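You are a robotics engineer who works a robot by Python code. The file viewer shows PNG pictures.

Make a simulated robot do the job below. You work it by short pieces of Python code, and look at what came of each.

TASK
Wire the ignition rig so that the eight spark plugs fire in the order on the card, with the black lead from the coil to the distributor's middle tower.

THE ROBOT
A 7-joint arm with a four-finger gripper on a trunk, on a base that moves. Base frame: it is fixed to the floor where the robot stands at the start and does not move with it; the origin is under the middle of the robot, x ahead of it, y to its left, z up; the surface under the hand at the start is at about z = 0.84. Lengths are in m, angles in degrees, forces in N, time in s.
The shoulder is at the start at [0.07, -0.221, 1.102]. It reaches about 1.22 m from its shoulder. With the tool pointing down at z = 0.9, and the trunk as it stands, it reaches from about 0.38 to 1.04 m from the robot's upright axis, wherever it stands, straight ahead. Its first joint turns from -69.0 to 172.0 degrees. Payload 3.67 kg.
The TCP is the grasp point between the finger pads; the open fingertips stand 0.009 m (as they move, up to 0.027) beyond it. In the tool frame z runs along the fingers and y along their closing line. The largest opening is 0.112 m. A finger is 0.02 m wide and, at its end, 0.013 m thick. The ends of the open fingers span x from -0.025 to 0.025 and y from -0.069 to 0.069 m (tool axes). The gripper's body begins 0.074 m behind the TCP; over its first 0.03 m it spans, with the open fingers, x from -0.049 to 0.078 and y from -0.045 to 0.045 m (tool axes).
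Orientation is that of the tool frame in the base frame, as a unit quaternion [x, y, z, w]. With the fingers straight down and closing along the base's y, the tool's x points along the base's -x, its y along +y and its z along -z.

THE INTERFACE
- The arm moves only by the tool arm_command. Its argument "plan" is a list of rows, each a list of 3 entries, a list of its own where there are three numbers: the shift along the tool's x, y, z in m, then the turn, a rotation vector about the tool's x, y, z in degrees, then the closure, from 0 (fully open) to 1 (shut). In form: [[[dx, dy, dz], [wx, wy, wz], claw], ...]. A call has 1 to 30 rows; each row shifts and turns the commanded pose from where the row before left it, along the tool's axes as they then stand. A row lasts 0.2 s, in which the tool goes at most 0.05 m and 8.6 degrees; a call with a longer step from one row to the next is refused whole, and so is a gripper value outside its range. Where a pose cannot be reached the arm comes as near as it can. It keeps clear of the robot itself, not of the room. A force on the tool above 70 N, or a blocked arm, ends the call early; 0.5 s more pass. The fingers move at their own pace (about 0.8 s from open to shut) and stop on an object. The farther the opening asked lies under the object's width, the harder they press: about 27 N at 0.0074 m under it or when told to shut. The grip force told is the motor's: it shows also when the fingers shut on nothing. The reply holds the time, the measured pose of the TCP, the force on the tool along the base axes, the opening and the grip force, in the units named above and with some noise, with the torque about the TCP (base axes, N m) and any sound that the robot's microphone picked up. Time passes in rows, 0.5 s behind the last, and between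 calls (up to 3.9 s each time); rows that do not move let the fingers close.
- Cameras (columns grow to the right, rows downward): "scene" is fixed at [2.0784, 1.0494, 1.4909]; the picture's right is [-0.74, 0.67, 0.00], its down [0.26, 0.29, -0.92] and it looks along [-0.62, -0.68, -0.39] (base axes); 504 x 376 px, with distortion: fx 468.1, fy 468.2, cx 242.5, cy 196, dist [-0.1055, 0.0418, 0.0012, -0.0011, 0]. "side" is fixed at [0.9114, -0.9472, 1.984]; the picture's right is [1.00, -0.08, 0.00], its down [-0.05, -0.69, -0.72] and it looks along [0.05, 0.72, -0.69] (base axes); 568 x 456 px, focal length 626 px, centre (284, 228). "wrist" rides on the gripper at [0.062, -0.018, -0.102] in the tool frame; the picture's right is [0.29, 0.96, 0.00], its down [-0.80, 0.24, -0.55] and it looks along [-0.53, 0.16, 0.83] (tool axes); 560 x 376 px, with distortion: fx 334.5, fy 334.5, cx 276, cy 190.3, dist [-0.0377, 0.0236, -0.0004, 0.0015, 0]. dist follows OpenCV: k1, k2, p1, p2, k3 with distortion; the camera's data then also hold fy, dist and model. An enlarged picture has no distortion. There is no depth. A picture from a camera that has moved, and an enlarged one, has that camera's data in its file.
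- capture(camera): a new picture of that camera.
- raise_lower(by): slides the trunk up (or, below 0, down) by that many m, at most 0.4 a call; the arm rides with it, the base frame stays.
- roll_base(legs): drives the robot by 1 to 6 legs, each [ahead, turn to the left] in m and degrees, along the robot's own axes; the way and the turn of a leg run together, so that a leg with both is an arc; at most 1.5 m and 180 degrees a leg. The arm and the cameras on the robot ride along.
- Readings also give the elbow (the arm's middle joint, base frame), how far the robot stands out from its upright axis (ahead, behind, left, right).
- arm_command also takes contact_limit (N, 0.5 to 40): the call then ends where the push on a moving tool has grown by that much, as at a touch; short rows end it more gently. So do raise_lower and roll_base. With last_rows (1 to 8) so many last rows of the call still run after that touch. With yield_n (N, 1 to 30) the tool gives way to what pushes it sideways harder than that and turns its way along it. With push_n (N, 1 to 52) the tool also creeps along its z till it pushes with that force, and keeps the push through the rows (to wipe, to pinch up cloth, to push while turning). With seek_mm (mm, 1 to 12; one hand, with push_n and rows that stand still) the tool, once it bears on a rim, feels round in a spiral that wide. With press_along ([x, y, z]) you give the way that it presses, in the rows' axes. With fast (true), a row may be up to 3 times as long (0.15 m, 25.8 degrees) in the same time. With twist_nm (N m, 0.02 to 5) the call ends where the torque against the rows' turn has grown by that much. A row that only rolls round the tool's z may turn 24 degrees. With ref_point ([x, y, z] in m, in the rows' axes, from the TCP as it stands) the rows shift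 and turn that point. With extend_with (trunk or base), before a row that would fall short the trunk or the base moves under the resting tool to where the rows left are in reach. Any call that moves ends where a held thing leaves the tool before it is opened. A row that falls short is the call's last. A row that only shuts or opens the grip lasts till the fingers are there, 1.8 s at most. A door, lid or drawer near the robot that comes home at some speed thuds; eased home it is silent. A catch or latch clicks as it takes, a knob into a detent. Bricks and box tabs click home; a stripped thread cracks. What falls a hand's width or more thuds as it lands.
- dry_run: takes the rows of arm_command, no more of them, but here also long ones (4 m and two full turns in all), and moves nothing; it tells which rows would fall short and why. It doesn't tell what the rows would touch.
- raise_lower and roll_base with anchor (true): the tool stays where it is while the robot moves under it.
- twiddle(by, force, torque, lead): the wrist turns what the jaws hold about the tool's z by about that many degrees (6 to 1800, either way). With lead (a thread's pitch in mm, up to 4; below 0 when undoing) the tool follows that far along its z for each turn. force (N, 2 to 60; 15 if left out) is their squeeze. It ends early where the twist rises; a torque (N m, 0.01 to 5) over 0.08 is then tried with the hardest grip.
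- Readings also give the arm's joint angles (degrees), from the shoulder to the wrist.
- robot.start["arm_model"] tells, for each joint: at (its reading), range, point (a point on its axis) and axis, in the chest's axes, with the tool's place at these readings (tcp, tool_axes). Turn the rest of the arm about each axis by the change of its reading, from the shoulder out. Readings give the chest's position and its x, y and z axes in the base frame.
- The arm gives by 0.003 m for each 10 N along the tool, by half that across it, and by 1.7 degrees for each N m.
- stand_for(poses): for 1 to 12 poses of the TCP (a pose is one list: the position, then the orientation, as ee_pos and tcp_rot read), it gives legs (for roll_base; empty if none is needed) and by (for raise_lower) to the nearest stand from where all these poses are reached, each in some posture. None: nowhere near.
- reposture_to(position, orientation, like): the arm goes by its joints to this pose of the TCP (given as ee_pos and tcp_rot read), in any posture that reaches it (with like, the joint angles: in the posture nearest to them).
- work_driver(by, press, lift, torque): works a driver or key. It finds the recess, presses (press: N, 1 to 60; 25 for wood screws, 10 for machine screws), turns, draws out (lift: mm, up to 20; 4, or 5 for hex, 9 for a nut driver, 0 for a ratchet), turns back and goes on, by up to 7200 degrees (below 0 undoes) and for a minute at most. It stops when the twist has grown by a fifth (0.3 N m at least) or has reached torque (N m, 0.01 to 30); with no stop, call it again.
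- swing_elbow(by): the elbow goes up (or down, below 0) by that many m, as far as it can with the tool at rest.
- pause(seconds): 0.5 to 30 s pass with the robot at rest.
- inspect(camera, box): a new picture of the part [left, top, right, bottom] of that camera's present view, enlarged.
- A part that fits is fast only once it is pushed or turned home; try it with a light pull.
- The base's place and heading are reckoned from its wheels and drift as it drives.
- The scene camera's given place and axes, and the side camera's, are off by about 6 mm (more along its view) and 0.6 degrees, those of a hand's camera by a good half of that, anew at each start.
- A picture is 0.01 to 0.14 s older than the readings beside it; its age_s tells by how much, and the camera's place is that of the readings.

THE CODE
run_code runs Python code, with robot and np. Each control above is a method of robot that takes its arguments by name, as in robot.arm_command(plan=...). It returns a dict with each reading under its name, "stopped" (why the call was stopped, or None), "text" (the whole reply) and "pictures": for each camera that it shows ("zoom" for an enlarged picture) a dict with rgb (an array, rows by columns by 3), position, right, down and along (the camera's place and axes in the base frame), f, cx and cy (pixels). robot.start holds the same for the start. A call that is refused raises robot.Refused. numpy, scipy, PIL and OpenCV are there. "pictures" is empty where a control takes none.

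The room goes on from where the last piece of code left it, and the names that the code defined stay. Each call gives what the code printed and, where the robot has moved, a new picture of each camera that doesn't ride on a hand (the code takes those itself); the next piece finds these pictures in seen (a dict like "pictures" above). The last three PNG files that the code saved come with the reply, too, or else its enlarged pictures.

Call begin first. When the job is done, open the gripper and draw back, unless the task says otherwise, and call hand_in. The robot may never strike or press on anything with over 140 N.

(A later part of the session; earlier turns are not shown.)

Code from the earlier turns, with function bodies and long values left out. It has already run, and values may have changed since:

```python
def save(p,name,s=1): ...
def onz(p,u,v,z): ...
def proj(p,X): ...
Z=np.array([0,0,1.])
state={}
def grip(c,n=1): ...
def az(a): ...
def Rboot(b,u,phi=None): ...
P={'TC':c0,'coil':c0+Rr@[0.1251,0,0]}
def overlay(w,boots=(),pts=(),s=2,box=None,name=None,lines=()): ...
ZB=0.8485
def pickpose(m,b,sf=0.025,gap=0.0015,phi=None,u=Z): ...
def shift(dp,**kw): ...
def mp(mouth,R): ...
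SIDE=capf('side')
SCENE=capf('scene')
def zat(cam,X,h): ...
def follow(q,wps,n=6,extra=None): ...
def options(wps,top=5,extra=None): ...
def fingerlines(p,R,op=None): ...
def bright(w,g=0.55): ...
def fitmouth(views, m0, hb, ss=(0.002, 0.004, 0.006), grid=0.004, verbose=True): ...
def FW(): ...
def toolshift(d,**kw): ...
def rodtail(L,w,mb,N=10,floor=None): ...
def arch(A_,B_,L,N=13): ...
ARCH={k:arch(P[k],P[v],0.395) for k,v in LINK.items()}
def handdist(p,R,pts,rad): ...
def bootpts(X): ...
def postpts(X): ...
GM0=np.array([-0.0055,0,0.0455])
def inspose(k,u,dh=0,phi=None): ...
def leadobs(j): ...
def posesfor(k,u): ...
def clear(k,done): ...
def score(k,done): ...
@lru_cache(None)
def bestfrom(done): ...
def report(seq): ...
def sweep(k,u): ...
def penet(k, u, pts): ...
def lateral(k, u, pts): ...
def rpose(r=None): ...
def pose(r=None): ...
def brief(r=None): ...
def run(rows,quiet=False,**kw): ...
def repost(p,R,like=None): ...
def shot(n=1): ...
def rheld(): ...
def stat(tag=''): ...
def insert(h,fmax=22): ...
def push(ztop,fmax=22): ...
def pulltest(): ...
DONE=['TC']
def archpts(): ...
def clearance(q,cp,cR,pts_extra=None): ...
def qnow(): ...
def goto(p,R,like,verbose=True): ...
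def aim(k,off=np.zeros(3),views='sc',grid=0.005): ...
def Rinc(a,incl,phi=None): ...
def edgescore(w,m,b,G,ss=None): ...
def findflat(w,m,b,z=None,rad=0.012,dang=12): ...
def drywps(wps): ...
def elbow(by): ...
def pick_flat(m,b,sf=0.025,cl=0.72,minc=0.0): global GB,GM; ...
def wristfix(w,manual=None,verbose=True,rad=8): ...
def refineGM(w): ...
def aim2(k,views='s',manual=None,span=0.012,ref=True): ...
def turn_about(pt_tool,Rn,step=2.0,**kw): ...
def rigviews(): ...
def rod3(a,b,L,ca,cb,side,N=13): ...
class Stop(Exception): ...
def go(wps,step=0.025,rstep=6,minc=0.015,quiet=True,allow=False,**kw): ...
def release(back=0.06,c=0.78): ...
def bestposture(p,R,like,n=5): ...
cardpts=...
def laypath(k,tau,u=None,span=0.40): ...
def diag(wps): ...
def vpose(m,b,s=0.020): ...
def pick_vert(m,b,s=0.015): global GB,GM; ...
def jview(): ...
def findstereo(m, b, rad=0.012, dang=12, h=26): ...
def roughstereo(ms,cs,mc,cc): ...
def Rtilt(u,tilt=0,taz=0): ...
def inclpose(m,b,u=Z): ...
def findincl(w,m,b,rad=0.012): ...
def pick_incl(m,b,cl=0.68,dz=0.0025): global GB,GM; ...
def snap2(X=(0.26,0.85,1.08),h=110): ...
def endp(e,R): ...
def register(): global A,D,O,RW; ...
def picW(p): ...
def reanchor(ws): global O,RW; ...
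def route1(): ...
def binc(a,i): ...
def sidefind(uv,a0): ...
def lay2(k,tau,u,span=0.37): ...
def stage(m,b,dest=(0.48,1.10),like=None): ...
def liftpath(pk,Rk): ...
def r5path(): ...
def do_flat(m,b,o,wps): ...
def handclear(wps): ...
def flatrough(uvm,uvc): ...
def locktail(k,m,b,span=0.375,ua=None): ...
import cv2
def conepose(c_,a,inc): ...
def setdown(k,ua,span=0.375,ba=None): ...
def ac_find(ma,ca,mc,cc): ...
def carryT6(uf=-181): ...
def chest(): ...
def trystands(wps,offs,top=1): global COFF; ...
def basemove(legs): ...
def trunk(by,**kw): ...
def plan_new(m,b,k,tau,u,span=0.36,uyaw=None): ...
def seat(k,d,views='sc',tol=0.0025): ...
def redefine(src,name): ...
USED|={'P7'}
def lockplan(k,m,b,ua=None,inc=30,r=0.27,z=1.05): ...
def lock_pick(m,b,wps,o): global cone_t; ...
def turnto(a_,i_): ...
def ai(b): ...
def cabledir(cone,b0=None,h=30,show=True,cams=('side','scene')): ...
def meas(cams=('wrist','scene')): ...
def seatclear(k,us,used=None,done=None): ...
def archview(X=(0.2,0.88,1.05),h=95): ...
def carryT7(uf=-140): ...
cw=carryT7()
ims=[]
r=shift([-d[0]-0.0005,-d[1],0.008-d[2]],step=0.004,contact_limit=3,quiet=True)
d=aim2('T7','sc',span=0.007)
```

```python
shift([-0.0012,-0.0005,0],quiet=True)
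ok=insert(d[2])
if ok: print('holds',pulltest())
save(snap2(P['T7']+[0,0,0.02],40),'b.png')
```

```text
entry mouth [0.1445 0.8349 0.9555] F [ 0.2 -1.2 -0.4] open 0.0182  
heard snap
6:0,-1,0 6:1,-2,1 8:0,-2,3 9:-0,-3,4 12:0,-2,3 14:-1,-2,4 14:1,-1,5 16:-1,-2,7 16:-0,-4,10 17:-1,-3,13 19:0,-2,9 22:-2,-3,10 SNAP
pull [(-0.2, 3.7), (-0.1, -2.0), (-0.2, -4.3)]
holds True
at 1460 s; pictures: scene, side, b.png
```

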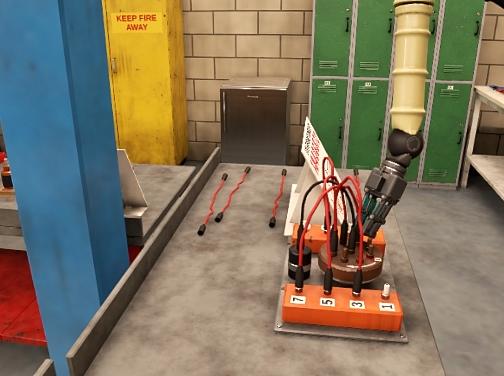

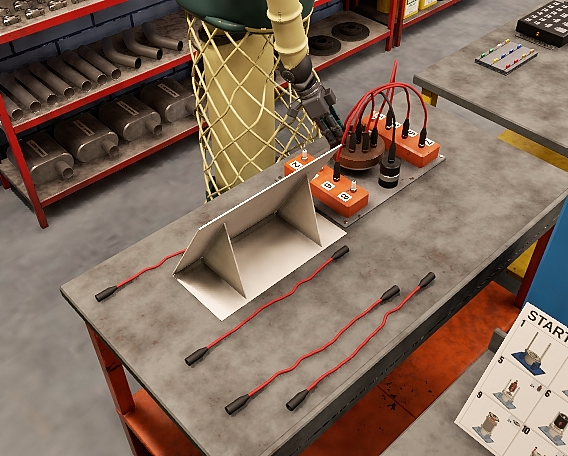

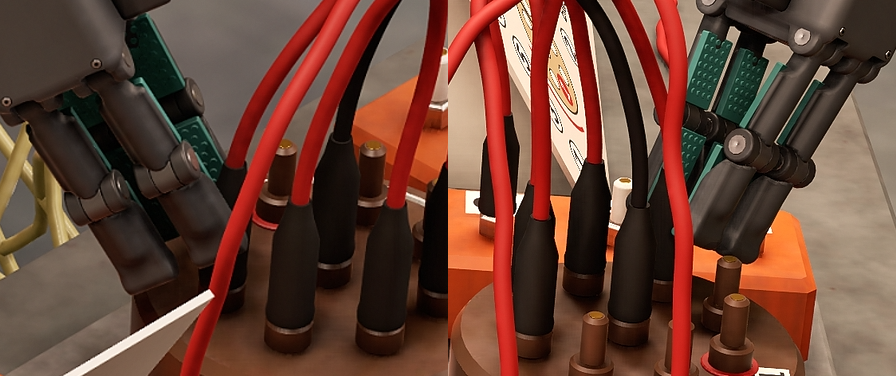

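```python
release(0.06,0.78)
USED|={'T7'};DONE.append('T7')
p,R=pose()
wp=[(p+[-0.015,-0.012,0.08],R),(p+[0.0,-0.02,0.24],Rboot(-Z,az(-140),10))]
handclear(wp);assert drywps(wp)
go(wp,step=0.012,contact_limit=3)
archview()
```

```text
open mouth [0.1455 0.8353 0.9374] F [0.3 0.9 0.2] open 0.0247  
back mouth [0.1233 0.8158 0.9899] F [ 0.1 -0.1  0.1] open 0.0247  
hand to arches mm [22, 67]
dry: 3 every row is in reach
clear 0.245 t 1476.1 p [0.1025 0.7791 1.2663] e [0.2 0.8 0.2] F [-0.1  0.2 -0.4] open 0.0247 q [167, 24, 0, 131, -30, -32, -22]
at 1476 s; pictures: scene, side, b.png
```

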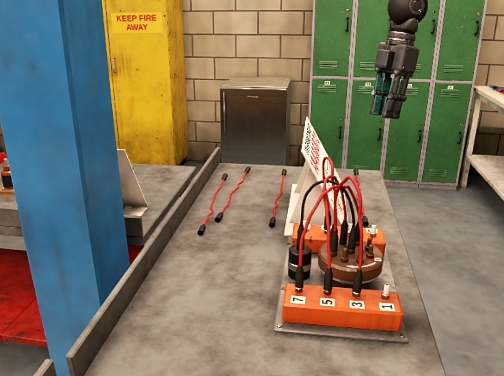

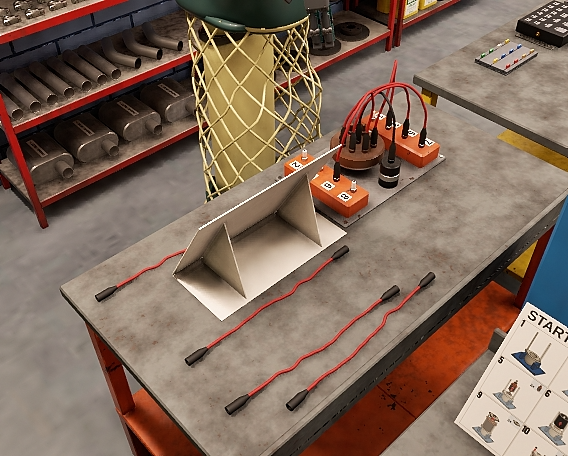

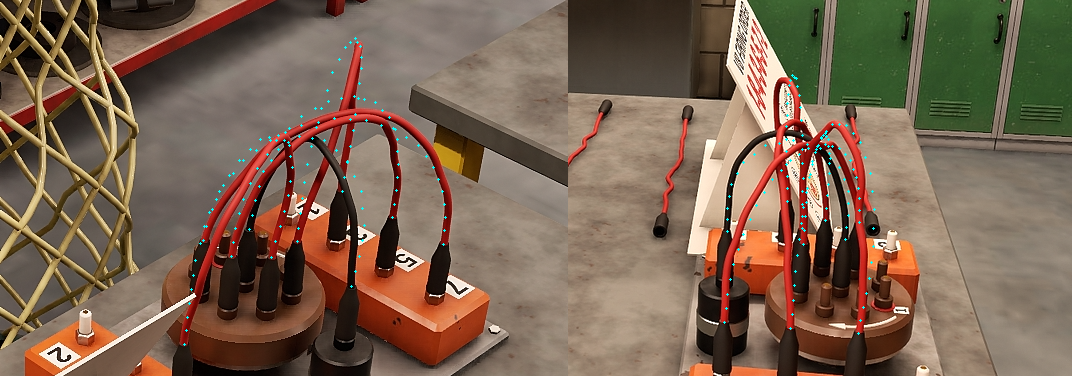

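```python
GM=GM0.copy();GB=np.array([0.5,0,0.866])
def seatclear(k,us,used=None,done=None,phi=None):
    used=USED if used is None else used;done=DONE if done is None else done
    B=np.vstack([np.array([P[j]+[0,0,z_] for z_ in np.arange(-0.022,0.017,0.003)]) for j in used if j!=k]);C=np.vstack([np.array([P[j]+[0,0,z_] for z_ in np.arange(0.017,0.034,0.003)]) for j in used if j!=k])
    Fp=np.vstack([np.array([P[j]+[0,0,z_] for z_ in np.arange(-0.03,-0.004,0.002)]) for j in P if j not in used and j!=k] or [np.zeros((1,3))]);A_=np.vstack([ARCH[j] for j in done])
    print(k,'boots,cones,posts,arches,card')
    for u in us:
        p,R=inspose(k,u);o=[]
        for pts,rad in ((B,0.0095),(C,0.007),(Fp,0.0058),(A_,0.004),(cardpts,0)):
            o.append(round(float(1000*min(handdist(p+[0,0,h_],R,pts,rad) for h_ in (0,0.01,0.03,0.06))),1))
        print('  ',u,o)
seatclear('T3',range(90,201,8))
seatclear('P4',range(150,281,15))
seatclear('P8',range(-90,121,15))
print(cardpts.min(0),cardpts.max(0))
```

```text
T3 boots,cones,posts,arches,card
   90 [9.2, 11.7, 7.0, -33.6, 271.0]
   98 [12.4, 15.0, 6.0, -33.1, 273.0]
   106 [15.1, 17.7, 4.7, -33.4, 269.8]
   114 [17.2, 19.8, 2.9, -28.5, 266.7]
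   122 [15.0, 17.6, 0.4, -18.5, 263.8]
   130 [13.4, 15.9, -2.6, -9.6, 261.3]
   138 [12.7, 15.2, -6.3, -2.3, 259.2]
   146 [13.0, 12.6, -10.3, 5.8, 257.6]
   154 [13.8, 7.6, -11.8, 4.5, 256.3]
   162 [11.8, 3.5, -7.1, -0.7, 253.7]
   170 [8.4, 1.5, -2.1, -4.4, 250.3]
   178 [4.7, -0.5, 3.0, -6.8, 247.6]
   186 [0.8, -3.4, -0.7, -9.1, 245.6]
   194 [-2.7, -7.0, -5.7, -11.7, 240.3]
P4 boots,cones,posts,arches,card
   150 [36.6, 33.5, 5.2, 35.7, 82.1]
   165 [44.0, 46.5, 8.6, 49.5, 78.3]
   180 [46.5, 49.0, 12.4, 52.0, 75.5]
   195 [43.5, 46.0, 8.2, 49.0, 74.8]
   210 [37.6, 40.1, 5.6, 43.1, 70.6]
   225 [32.2, 34.8, 12.4, 37.7, 61.6]
   240 [28.7, 31.3, 23.1, 34.2, 49.2]
   255 [27.9, 26.2, 30.8, 29.2, 38.3]
   270 [23.0, 19.2, 33.0, 22.1, 33.5]
P8 boots,cones,posts,arches,card
   -90 [23.7, 19.8, 90.7, 17.2, -34.1]
   -75 [27.9, 27.3, 95.0, 24.9, -33.3]
   -60 [29.0, 31.6, 95.9, 31.7, -20.0]
   -45 [32.8, 35.3, 98.8, 35.5, 0.7]
   -30 [38.3, 40.8, 103.5, 41.1, 18.3]
   -15 [44.0, 46.5, 109.3, 46.7, 31.6]
   0 [46.5, 49.0, 113.2, 49.3, 44.7]
   15 [43.5, 46.0, 108.6, 46.4, 58.2]
   30 [37.6, 40.1, 102.9, 40.6, 71.6]
   45 [32.2, 34.8, 98.4, 35.2, 77.9]
   60 [25.0, 20.7, 95.7, 23.6, 83.7]
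   75 [5.3, -7.8, 95.1, -12.9, 85.2]
   90 [4.5, -2.6, 72.1, -13.3, 80.8]
   105 [4.9, -8.2, 61.4, -15.2, 75.3]
   120 [2.9, -8.9, 57.3, -41.6, 70.9]
[0.15  0.215 0.84 ] [0.335 0.642 1.108]
at 1476 s; pictures: none, as the robot has not moved
```

```python
r=state['r'];print([ (k,r[k]) for k in r if 'stand' in k.lower() or 'out' in k.lower()])
print('shelf feet',onz(SIDE,45,225,0).round(2),onz(SIDE,385,62,0).round(2))
print('bench corners',onz(SIDE,60,287,0.84).round(3),onz(SCENE,384,170,0.84).round(3),onz(SCENE,446,375,0.84).round(3))
a=zat('scene',(0.12,0.45,0.87),60);c=zat('side',(0.12,0.35,0.87),130)
def mark(v,pts,col=(0,255,255)):
    im=v['rgb'].copy()
    for u in proj(v,pts): cv2.circle(im,tuple(np.round(u).astype(int).tolist()),1,col,-1)
    return im
save(np.hstack([mark(a,cardpts),mark(c,cardpts)[40:416]]),'a.png')
```

```text
[("joints allow a turn about the tool's z of", [190.0, -180.0]), ('stands out', [0.6, 0.28, 0.3, 0.514])]
shelf feet [-1.22  0.35  0.  ] [-1.09  2.67  0.  ]
bench corners [-0.02  -0.003  0.84 ] [-0.04  -0.001  0.84 ] [-0.005  1.187  0.84 ]
at 1476 s; pictures: a.png
```

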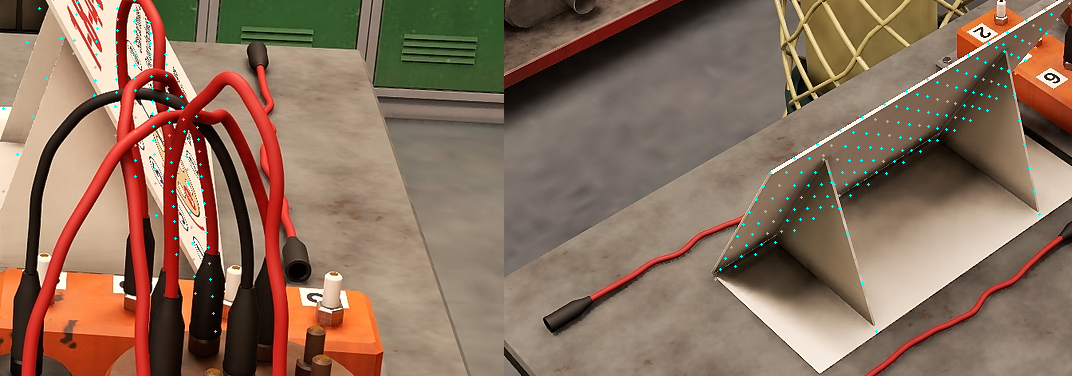

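```python
m1=np.array([0.092,0.554,ZB]);b1=az(90)
def planP4(m,b,u=165):
    pk,Rk=pickpose(m,b)
    return [(pk+[0,0,0.40],Rk),(pk,Rk),mp([0.08,0.56,0.96],Rinc(90,15)),mp([0.075,0.60,1.04],Rinc(90,55)),mp([0.085,0.66,1.05],Rtilt(100)),mp([0.12,0.71,1.01],Rtilt((100+u)/2+10)),mp(P['P4']+Z*0.035,Rtilt(u)),inspose('P4',u)]
def carryT3(uf=-181):
    return [mp([0.07,0.42,0.95],Rinc(-103,48)),mp([0.04,0.52,1.05],Rtilt(-120,22,-120)),mp([0.01,0.64,1.10],Rtilt(-150,20,-150)),mp([0.01,0.77,1.11],Rtilt(-180,20,-195)),
      mp([0.06,0.88,1.11],Rtilt(-200,22,-235)),mp([0.13,0.935,1.10],Rtilt(-195,18,-265)),mp([0.16,0.925,1.04],Rtilt(uf,5,-270)),mp(P['T3']+Z*0.03,Rtilt(uf)),inspose('T3',uf)]
w1=planP4(m1,b1);mt=np.array([0.076,0.374,ZB]);w2,_=lockplan('P4',mt,az(-103))
pk,Rk=inclpose(mt,binc(-103,36));w3=[(pk-0.06*Rk[:,2]+[0,0,0.26],Rk),(pk-0.06*Rk[:,2],Rk),(pk,Rk)]+carryT3()
handclear(w3[2:])
for nm,wp in (('lay',w1),('lock',w2),('carry',w3)):
    print(nm);res=trystands(wp,[(0,0,0),(-0.06,0,0),(-0.12,0,0),(-0.12,0,-0.1),(-0.18,0,0),(-0.18,0,-0.1)],2)
```

```text
hand to arches mm [112, 227, 256, 220, 160, 105, 46, 8, -7, -7]
lay
(0, 0, 0) [(0.034, 5, [102, 93, 81, 98, -30, -88, 94]), (0.034, 5, [122, 94, 62, 98, -32, -89, 95])]
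(-0.06, 0, 0) [(0.034, 13, [100, 87, 82, 91, -30, -88, 93]), (0.034, 13, [114, 86, 66, 91, -29, -87, 92])]
(-0.12, 0, 0) [(0.034, 20, [98, 80, 83, 83, -29, -89, 92]), (0.034, 20, [111, 79, 67, 83, -26, -87, 89])]
(-0.12, 0, -0.1) [(0.034, 18, [118, 78, 70, 81, -25, -92, 97]), (0.034, 18, [127, 77, 58, 81, -23, -91, 95])]
(-0.18, 0, 0) [(0.034, 29, [117, 70, 54, 73, -18, -87, 83]), (0.034, 25, [96, 73, 84, 73, -28, -90, 90])]
(-0.18, 0, -0.1) [(0.034, 25, [134, 65, 39, 72, -11, -91, 85]), (0.034, 26, [127, 68, 51, 72, -16, -92, 89])]
lock
(0, 0, 0) [(0.038, 16, [114, 96, 79, 109, -88, -104, -65]), (0.038, 13, [130, 97, 65, 109, -89, -106, -65])]
(-0.06, 0, 0) [(0.038, 18, [129, 90, 62, 102, 93, 101, 115]), (0.038, 18, [144, 90, 47, 102, -87, -101, -65])]
(-0.12, 0, 0) [(0.038, 25, [137, 81, 49, 95, -83, -94, -66]), (0.038, 23, [129, 82, 57, 95, -85, -96, -66])]
(-0.12, 0, -0.1) [(0.038, 17, [155, 75, 34, 91, -76, -98, -68]), (0.038, 16, [142, 78, 51, 91, -80, -102, -67])]
(-0.18, 0, 0) [(0.038, 31, [142, 70, 33, 87, -74, -84, -70]), (0.038, 30, [133, 73, 46, 87, -78, -89, -69])]
(-0.18, 0, -0.1) [(0.038, 25, [146, 67, 36, 83, -72, -93, -71]), (0.038, 21, [138, 71, 50, 83, -76, -97, -70])]
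carry
(0, 0, 0) []
(-0.06, 0, 0) [(0.048, 5, [153, 29, -19, 106, -58, -46, -65]), (0.048, 5, [112, 82, 71, 106, -106, -105, -56])]
(-0.12, 0, 0) [(0.048, 12, [110, 75, 70, 98, -105, -102, -58]), (0.048, 12, [126, 73, 50, 98, -101, -97, -56])]
(-0.12, 0, -0.1) [(0.048, 14, [151, 62, 24, 96, -87, -92, -59]), (0.048, 14, [137, 70, 46, 96, -96, -103, -60])]
(-0.18, 0, 0) [(0.048, 20, [140, 51, 16, 89, -79, -75, -59]), (0.048, 20, [121, 66, 52, 89, -98, -94, -58])]
(-0.18, 0, -0.1) [(0.048, 21, [143, 56, 28, 87, -84, -89, -62]), (0.048, 21, [138, 60, 38, 87, -89, -94, -62])]
at 1476 s; pictures: none, as the robot has not moved
```

```python
basemove([[-0.15,0]])
op=options(w1,4)
```

```text
None [-0.605  1.078  1.367]
t 1478.1 p [-0.0482  0.7826  1.2651] e [0. 0. 0.] F [-0.5  0.3 -0.2] open 0.0247 q [167, 24, 0, 131, -30, -32, -22]  
0.034 24 [119.  74.  55.  78. -21. -87.  85.] -> [ 118.   36.   19.  113. -137.  -37.  118.]
0.034 24 [109.  76.  68.  78. -25. -88.  88.] -> [ 110.   47.   34.  113. -134.  -47.  103.]
0.034 23 [ 97.  76.  83.  78. -28. -90.  91.] -> [  99.   55.   51.  113. -134.  -55.   93.]
0.034 6 [ 92.  76.  90.  78. 150.  90. -88.] -> [ 93.  57.  58. 113.  45.  58. -91.]
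at 1478 s; pictures: scene, side
```

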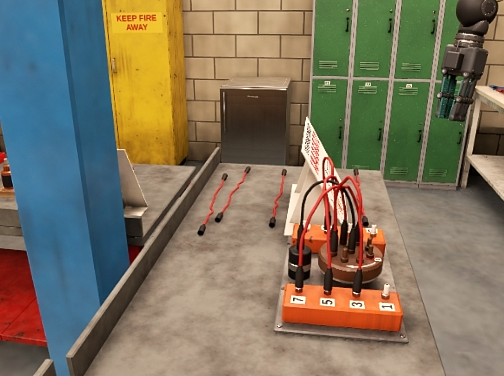

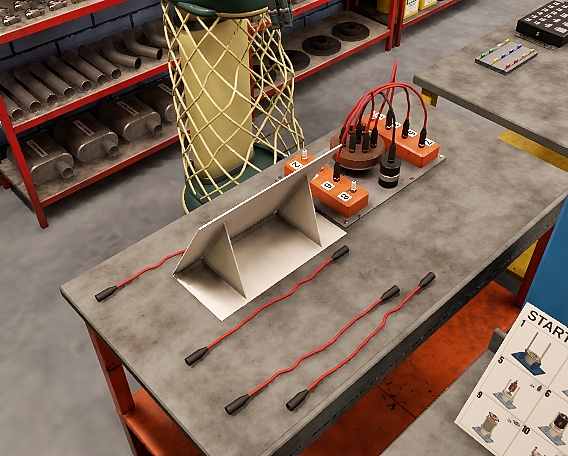

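```python
do_flat(m1,b1,op[0],w1)
```

```text
joint path clearance 0.147 zmin 1.262 q [119.  74.  55.  78. -21. -87.  85.]
t 1483.0 p [0.0911 0.5216 1.2782] e [-0.9  3.5  2.5] F [-0.4  0.3  0.1] open 0.0247 q [122, 74, 52, 80, -20, -85, 86]  
clear 0.064 t 1487.4 p [0.0914 0.5159 0.9351] e [-0.5 -1.8 -0.4] F [-0.  -1.1  0.5] open 0.0247 q [90, 63, 46, 65, -6, -76, 53]  
dry: 10 every row is in reach
flat boot [0.087  0.5556 0.8485] az 89.4 score 0.28
clear 0.048 t 1491.4 p [0.0858 0.519  0.8958] e [-0.6 -0.6  0.1] F [-0.7 -0.4  0.4] open 0.0317 q [86, 61, 46, 63, -3, -75, 50]  
flat boot [0.0882 0.5558 0.8485] az 89.1 score 0.44
clear 0.042 t 1492.8 p [0.088  0.5193 0.8832] e [ 0.3 -0.5 -1.2] F [-0.6 -0.1  0. ] open 0.0317 q [85, 60, 46, 62, -2, -75, 49]  
flat boot [0.0884 0.5554 0.8485] az 89.2 score 0.43
t 1495.7 p [0.088  0.5196 0.8764] e [0.1 0.1 0. ] F [ 0.3 -0.3 -0.5] open 0.0317 q [84, 60, 46, 61, -2, -75, 48]  stopped in row 6: the force on the tool changed by as much as was asked; the commanded pose now lies on the row's line, as far along as the tool got
flat boot [0.0877 0.5556 0.85  ] az 89.2 score 0.44
corner z 0.842 F -1.2 in tool [-0.0055 -0.0007  0.0448]
GM [-0.0055  0.      0.0448] open 0.0179
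at 1500 s; pictures: scene, side, a.png
```

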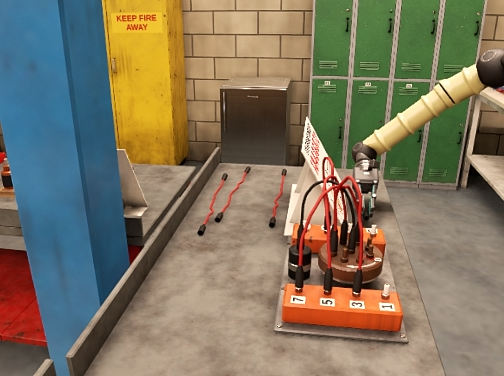

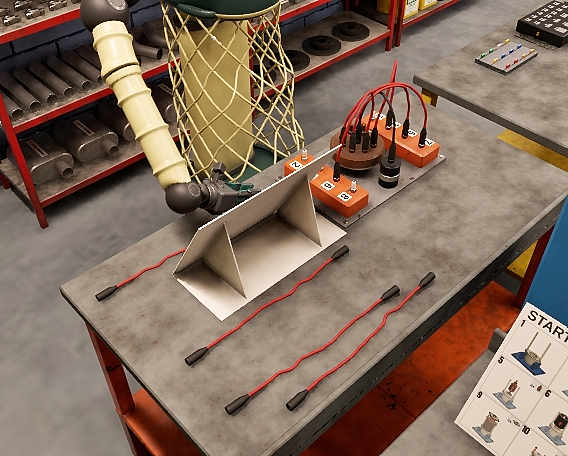

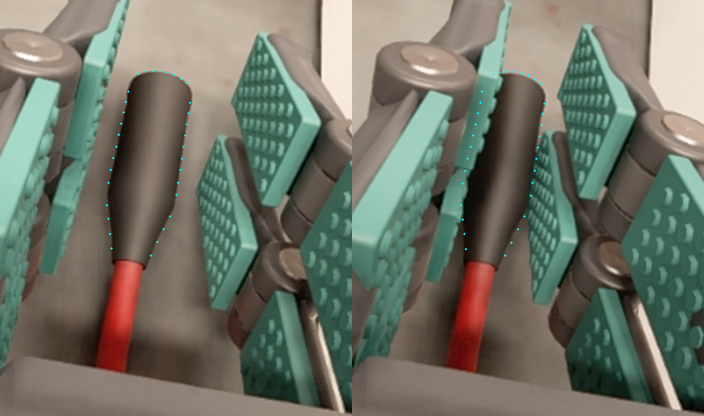

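```python
w1=planP4(m1,b1);ims=[]
go(w1[2:5],step=0.012,rstep=3,contact_limit=4);ims.append(snap2((0.1,0.52,0.98),140))
go(w1[5:7],step=0.01,rstep=3,contact_limit=4);ims.append(snap2((0.1,0.58,0.98),120))
save(np.vstack(ims),'b.png')
d=aim2('P4','s',span=0.010);print(d)
```

```text
clear 0.145 t 1514.3 p [0.0809 0.6891 1.0858] e [ 0.5  1.8 -0.2] F [-0.4 -0.  -0.8] open 0.0179 q [135, 22, 11, 114, -85, -51, 143]  
clear 0.092 t 1520.6 p [0.131  0.7366 1.0044] e [-0.4  0.2  0.1] F [ 0.4 -0.6  0.2] open 0.0183 q [128, 28, 10, 116, -135, -29, 124]  
no tips
in-hand shift along, side mm -0.8 -0.6 score 0.44
wrist-only mm [ 1.7 -1.5 34.2] | joint [ 2.5 -1.6 33.6] adj [1. 0. 0.] score 0.51
[ 0.0025 -0.0016  0.0336]
at 1522 s; pictures: scene, side, b.png, a.png
```

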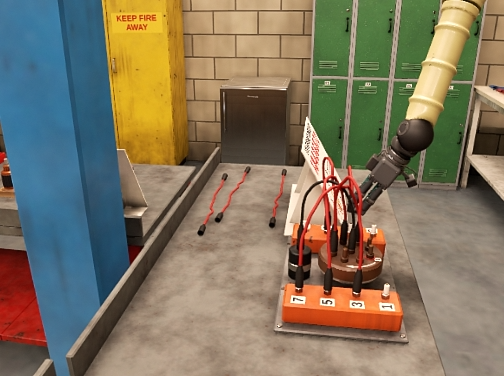

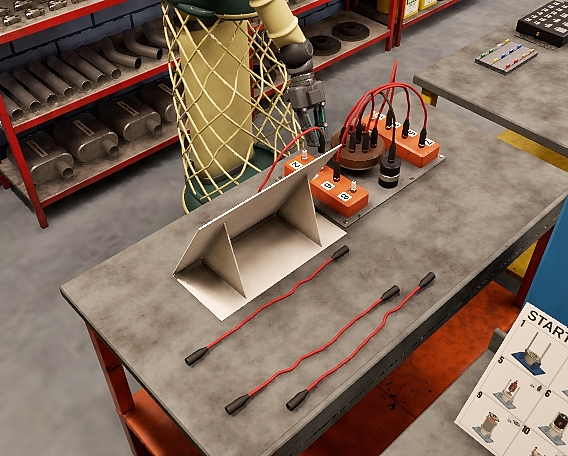

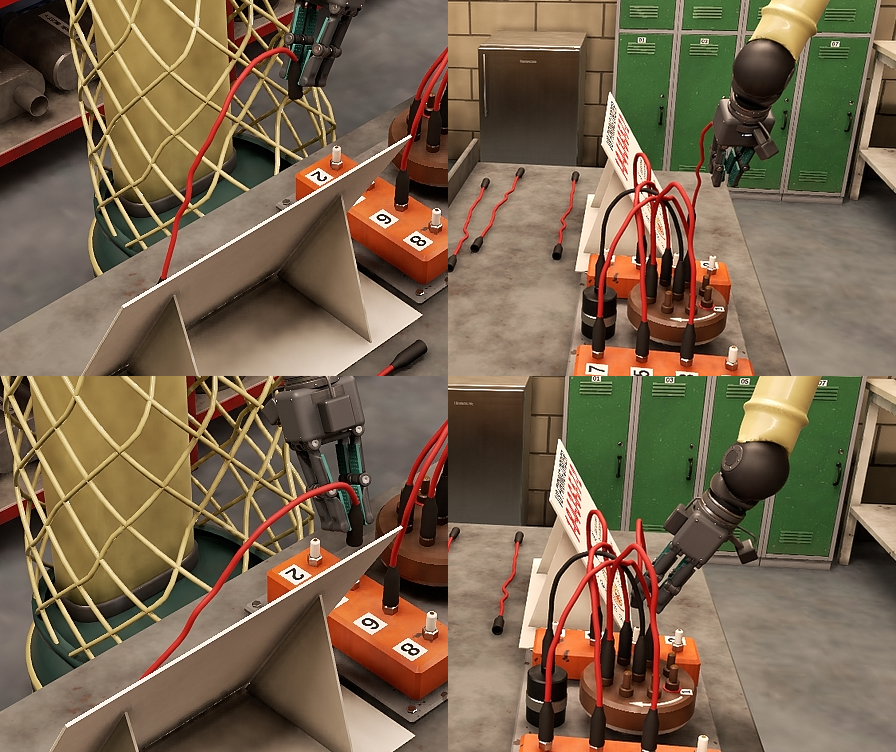

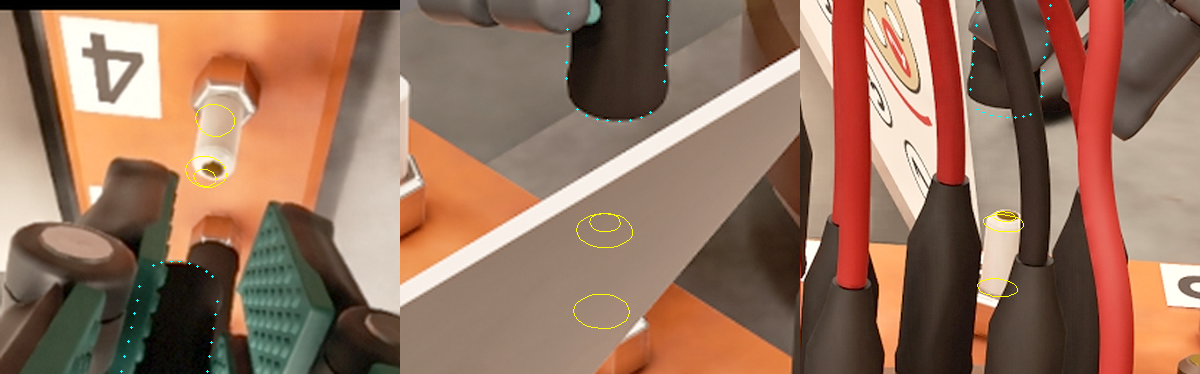

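```python
def manuv(k,xy):
    w,a,c,dw,M0=state['aim'];w2=dict(w);w2['position']=w['position']+dw;u,v=proj(w2,P[k]+[0,0,0.008])[0]
    return {k:np.array([int(u-100)+(xy[0]+0.5)/2-0.5,int(v-100)+(xy[1]+0.5)/2-0.5])}
d=aim2('P4','sc',manual=manuv('P4',(213,168)),span=0.010);print(d)
```

```text
wrist fix mm [ 2.  -2.6  2.2] {'P4': [-0.0, 0.0]}
in-hand shift along, side mm -0.8 -0.6 score 0.43
wrist-only mm [ 1.7 -3.1 38. ] | joint [ 3.4 -2.7 35.1] adj [ 3.   0.5 -1.5] score 0.89
[ 0.0034 -0.0027  0.0351]
at 1522 s; pictures: scene, side, a.png
```

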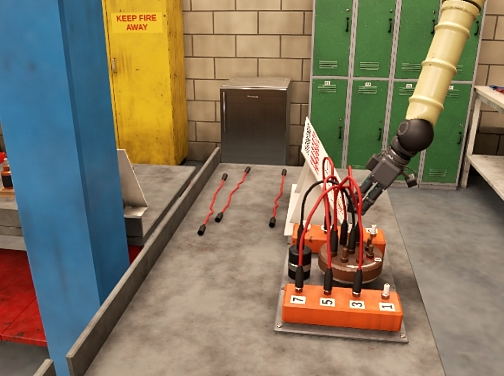

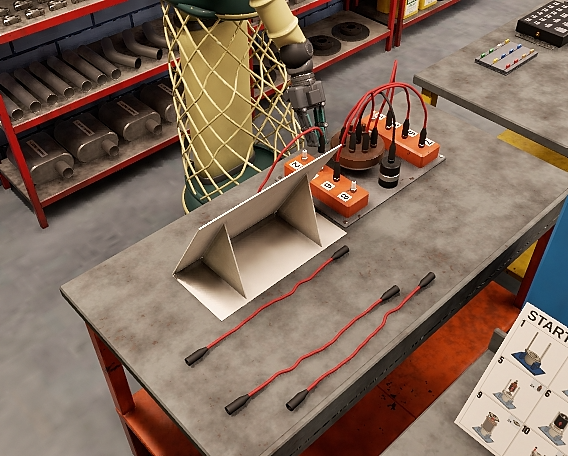

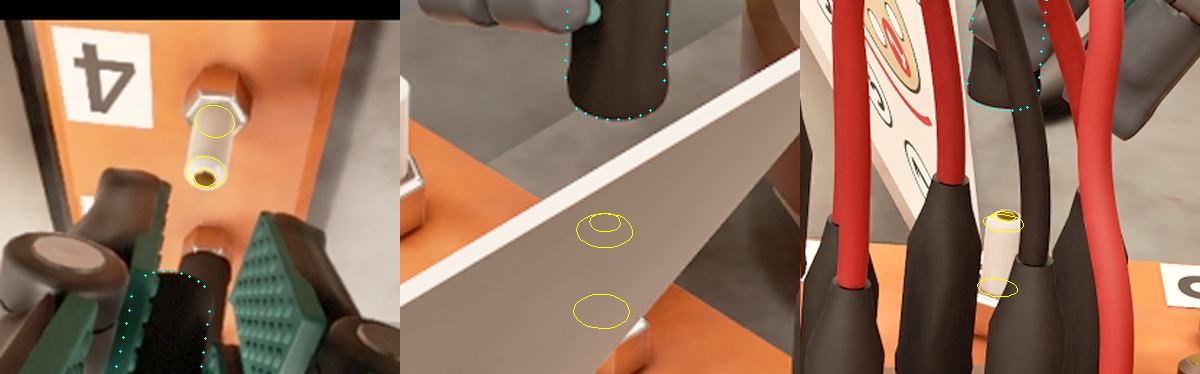

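```python
r=shift([-d[0],-d[1],0.010-d[2]],step=0.004,contact_limit=3,quiet=True);print(r['stopped'])
d=aim2('P4','c',span=0.007);print(d)
```

```text
None
no tips
in-hand shift along, side mm -1.0 -0.4 score 0.76
wrist-only mm [-1.7 -0.3 13. ] | joint [-0.6  0.7 10.6] adj [ 2.   1.  -1.5] score 0.4
[-0.0006  0.0007  0.0106]
at 1524 s; pictures: scene, side, a.png
```

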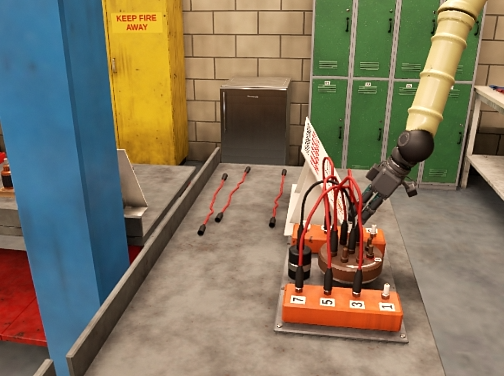

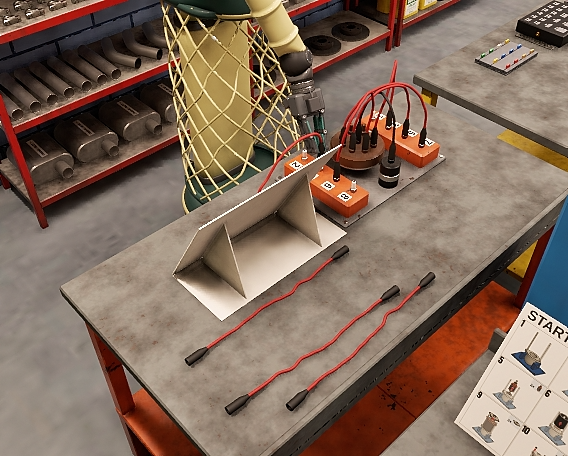

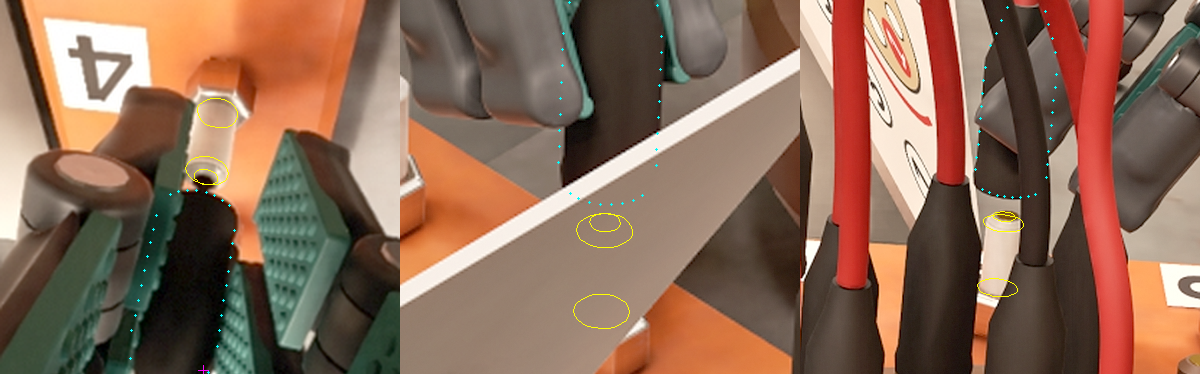

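```python
shift([0.0007,-0.0003,0],quiet=True)
ok=insert(d[2])
if ok: print('holds',pulltest())
save(snap2(P['P4']+[0,0,0.02],40),'b.png')
```

```text
entry mouth [0.1535 0.7324 0.9289] F [-1.   0.2 -0.3] open 0.0183  
heard snap
5:-3,1,1 7:-5,3,3 7:-4,3,4 11:-4,3,3 11:-3,3,3 14:-5,3,4 14:-6,2,5 16:-6,2,8 16:-6,2,10 16:-6,1,13 18:-7,2,9 21:-7,1,10 SNAP
pull [(-0.1, 6.1), (-0.0, 0.2), (0.1, -2.9)]
holds True
at 1538 s; pictures: scene, side, b.png
```

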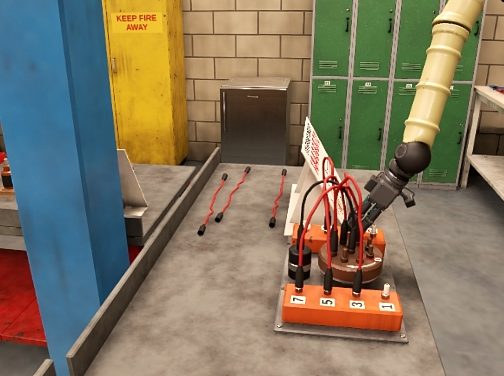

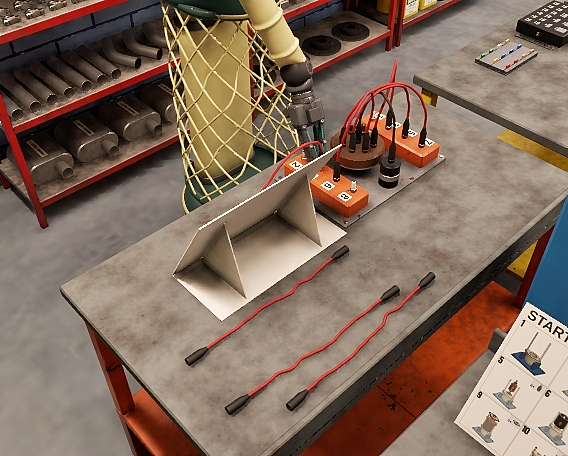

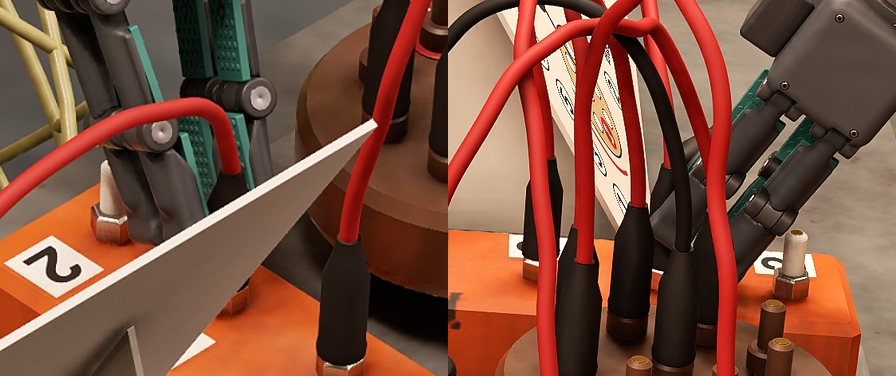

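```python
release(0.07,0.77);USED|={'P4'}
p,R=pose();wp=[(p+[-0.04,0.015,0.06],R),(p+[-0.04,0.0,0.25],R)]
handclear(wp);assert drywps(wp);go(wp,step=0.012,contact_limit=3)
save(snap2((0.1,0.55,0.95),120),'b.png')
mt=np.array([0.076,0.36,ZB]);GM=GM0.copy();GB=np.array([0.5,0,0.866]);w2,_=lockplan('P4',mt,az(-100));op=options(w2,3)
```

```text
open mouth [0.154  0.7316 0.9116] F [-0.8 -0.5  0.2] open 0.0255  
back mouth [0.1217 0.7408 0.9723] F [ 0.1 -0.7  0.5] open 0.0255  
hand to arches mm [41, 84]
dry: 3 every row is in reach
clear 0.258 t 1554.9 p [0.0557 0.7495 1.2594] e [0.7 1.3 0.5] F [-0.   0.3  0. ] open 0.0255 q [159, -7, -14, 128, -103, 8, 112]  
0.039 26 [147.  74.  32.  89. -76. -88. -74.] -> [105.  63.  33.  78. -71. -50. -74.]
0.039 26 [135.  77.  48.  89. -81. -93. -73.] -> [100.  66.  43.  78. -76. -54. -73.]
0.039 24 [126.  79.  59.  89. -83. -95. -72.] -> [ 96.  68.  50.  78. -80. -57. -72.]
at 1555 s; pictures: scene, side, b.png
```

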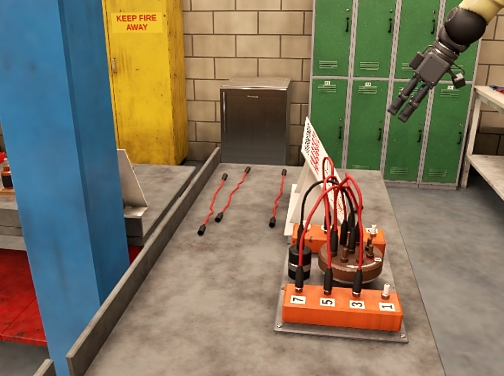

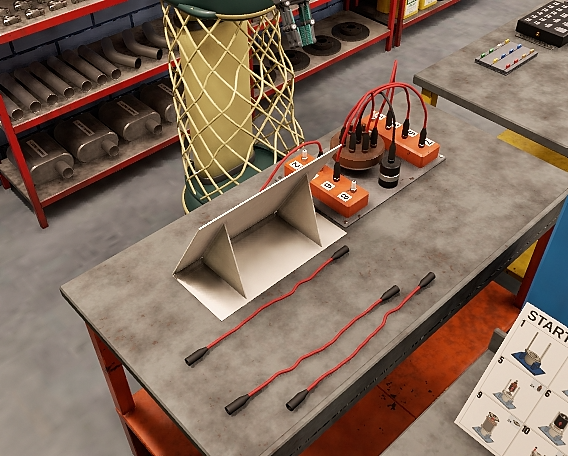

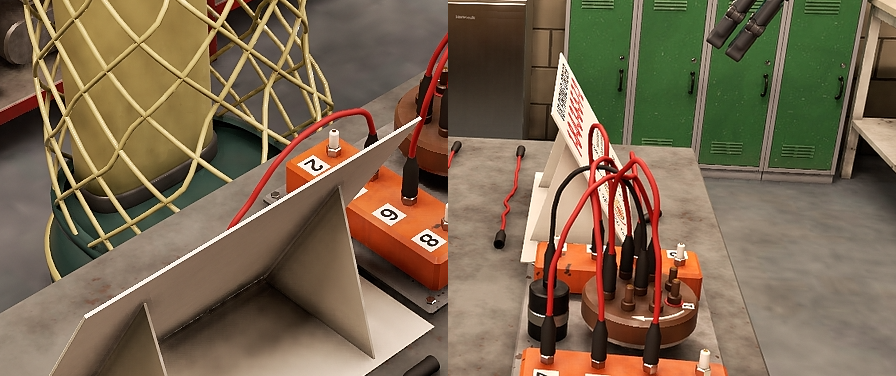

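```python
grip(0.6)
goto(*w2[0],op[0][2])
pk,Rk=w2[2];go([(pk+[0,-0.02,0.17],Rk)],step=0.02,contact_limit=4)
w=shot();save(overlay(bright(w,0.8),[(mt,az(-100))],s=1.6),'a.png')
```

```text
joint path clearance 0.128 zmin 1.248 q [147.  74.  32.  89. -76. -88. -74.]
t 1562.7 p [0.0504 0.3816 1.2486] e [1.  1.9 1.1] F [-0.3 -0.7  0.3] open 0.0444 q [150, 72, 28, 90, -75, -86, -72]  
clear 0.115 t 1572.3 p [0.0787 0.3605 1.0382] e [-0.6  0.7  0.6] F [ 0.9 -0.  -0.9] open 0.0444 q [127, 68, 27, 83, -72, -64, -77]
at 1573 s; pictures: scene, side, a.png
```

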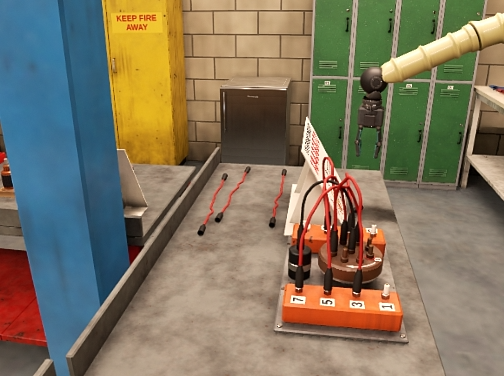

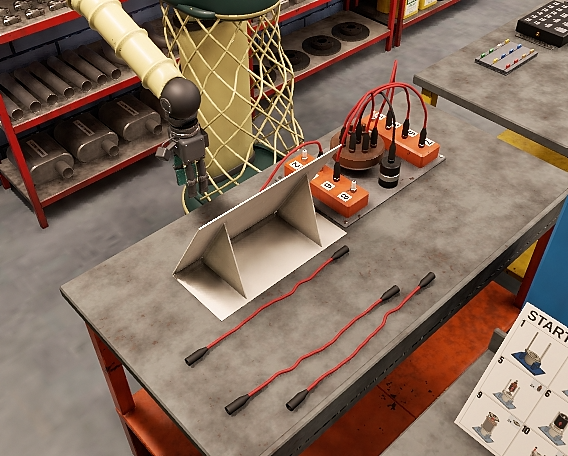

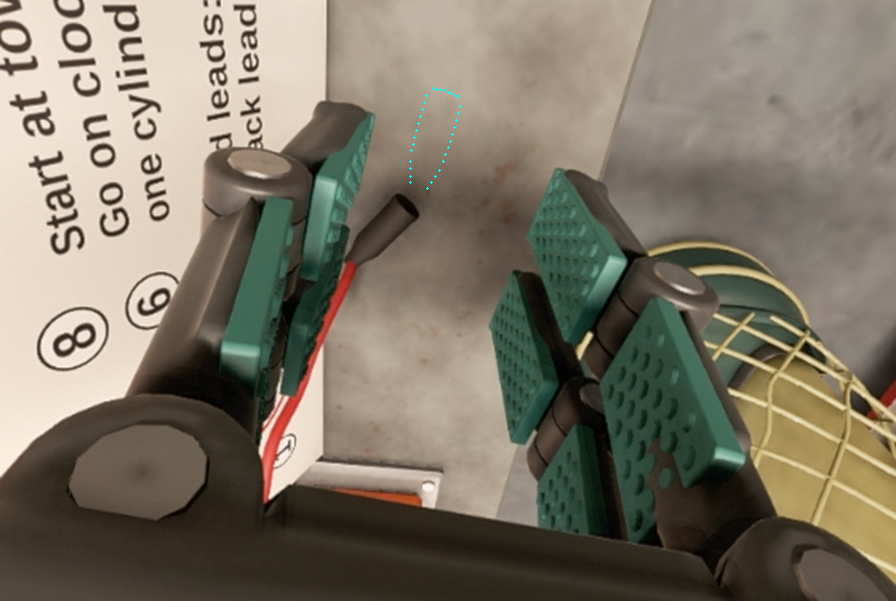

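```python
m=onz(w,407/1.6,204/1.6,ZB);k_=onz(w,352/1.6,262/1.6,ZB);b=(m-k_)/np.linalg.norm(m-k_);print(m,k_,ai(b))
m,b=findflat(w,m,b,ZB,rad=0.008)
save(overlay(bright(w,0.8),[(m,b)],s=2,box=[150,60,400,300]),'a.png')
w2,ua=lockplan('P4',m,b,ua=-103);print(ua)
print(follow(qnow(),w2[1:]))
print([round(float(handdist(p_,R_,cardpts,0)),3) for p_,R_ in w2])
```

```text
[0.0909 0.4237 0.8485] [0.1221 0.4665 0.8485] (np.float64(-126.13731937990322), np.float64(-0.0))
flat boot [0.0911 0.4244 0.8485] az -127.1 score 0.44
-103
(np.float64(0.01669015815136162), np.float64(34.425388016366426), [array([114.,  59.,  27.,  84., -69., -51., -43.]), array([107.,  57.,  28.,  81., -68., -46., -44.]), array([118.,  67.,  30.,  85., -69., -57., -73.]), array([117.,  74.,  40.,  80., -46., -65., -90.]), array([ 106.,   66.,   45.,   66.,  -31.,  -81., -117.]), array([119.,  82.,  40.,  87., -43., -52., -77.]), array([126.,  69.,  33.,  89., -72., -67., -69.]), array([106.,  63.,  32.,  79., -71., -50., -73.])])
[0.222, 0.045, 0.017, 0.089, 0.121, 0.1, 0.128, 0.127, 0.048]
at 1573 s; pictures: a.png
```

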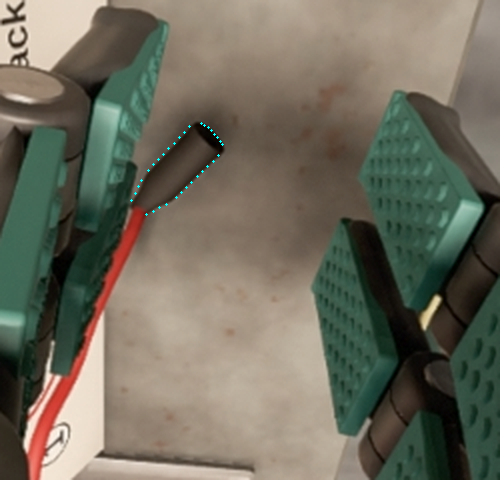

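```python
print('card foot',onz(w,325/1.6,230/1.6,0.84),onz(w,325/1.6,50/1.6,0.84),'edge',onz(w,640/1.6,50/1.6,0.84))
grip(0.72)
go([w2[1]],step=0.012,contact_limit=3);assert drywps(w2[2:])
w=shot();m,b=findflat(w,m,b,ZB,rad=0.012);pick_vert(m,b);cone_t=GM-GB*0.052
go([(pose()[0]+[-0.015,-0.02,0.03],pose()[1])]+w2[3:5],step=0.012,rstep=3,contact_limit=4)
cb=meas(('wrist','side'))
```

```text
card foot [0.1404 0.4504 0.84  ] [0.1404 0.3467 0.84  ] edge [-0.0224  0.3278  0.84  ]
clear 0.041 t 1580.2 p [0.1028 0.4412 0.9262] e [-0.2  0.7 -1. ] F [ 0.2 -0.3 -0.2] open 0.0317 q [114, 59, 26, 84, -69, -50, -44]  
dry: 10 every row is in reach
flat boot [0.091  0.4232 0.8485] az -127.2 score 0.42
clear 0.026 t 1582.7 p [0.1    0.4347 0.8882] e [-0.  -0.3  0.6] F [ 0.9  0.6 -0.7] open 0.0317 q [109, 58, 28, 82, -68, -47, -45]  
flat boot [0.0906 0.4236 0.8485] az -127.5 score 0.35
t 1585.6 p [0.1002 0.4351 0.8678] e [ 0.3 -0.5 -0. ] F [-0.8 -0.2 -0.3] open 0.0317 q [107, 57, 28, 80, -67, -46, -45]  stopped in row 5: the force on the tool changed by as much as was asked; the commanded pose now lies on the row's line, as far along as the tool got
tip z 0.8408
open 0.0185
clear 0.111 t 1596.8 p [0.0894 0.4307 1.0506] e [0.6 0.6 0.1] F [-0.3 -0.1 -0.4] open 0.0185 q [121, 73, 37, 82, -46, -64, -88]  
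wrist fit 0.73; side fit 0.92; cable -> boot dir az -124.9 incl 29.5 kink 19.0
at 1598 s; pictures: scene, side, a.png
```

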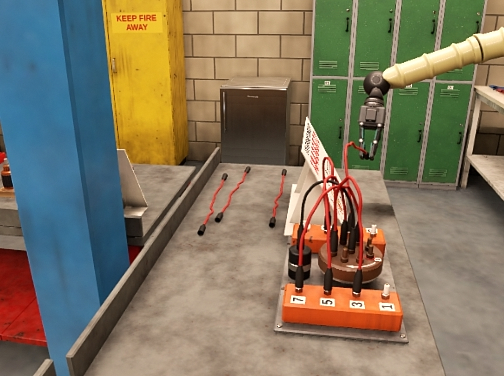

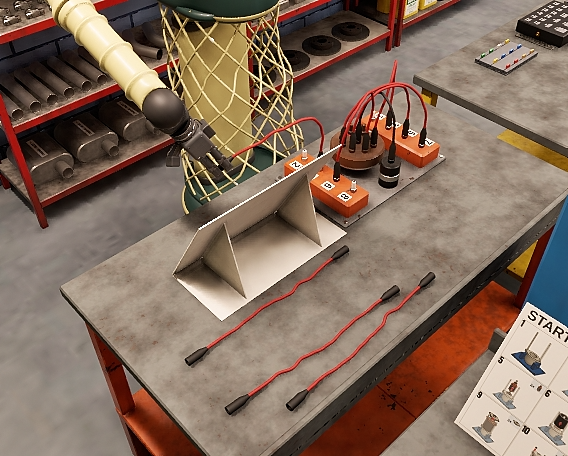

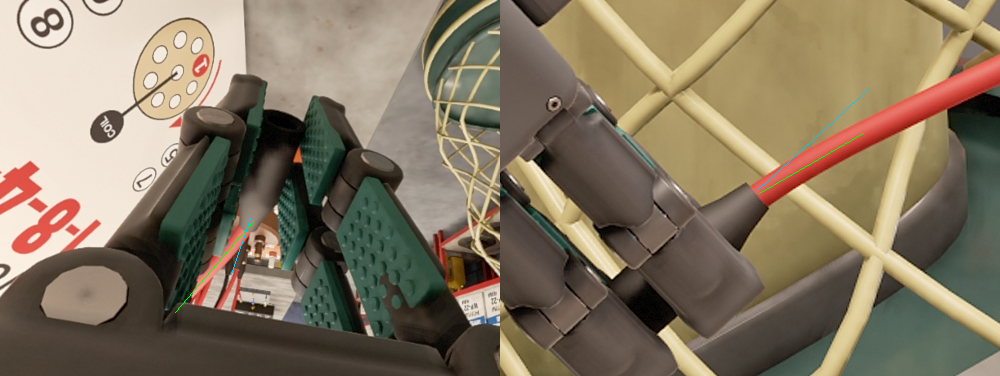

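```python
turnto(-126,35);cb=meas(('wrist','side'))
turnto(-108,10);cb=meas(('wrist','side'))
```

```text
wrist fit 0.92; side fit 0.95; cable -> boot dir az -128.6 incl 29.9 kink 5.5
wrist fit 0.84; side fit 0.93; cable -> boot dir az -113.6 incl 14.2 kink 6.9
at 1607 s; pictures: scene, side, a.png
```

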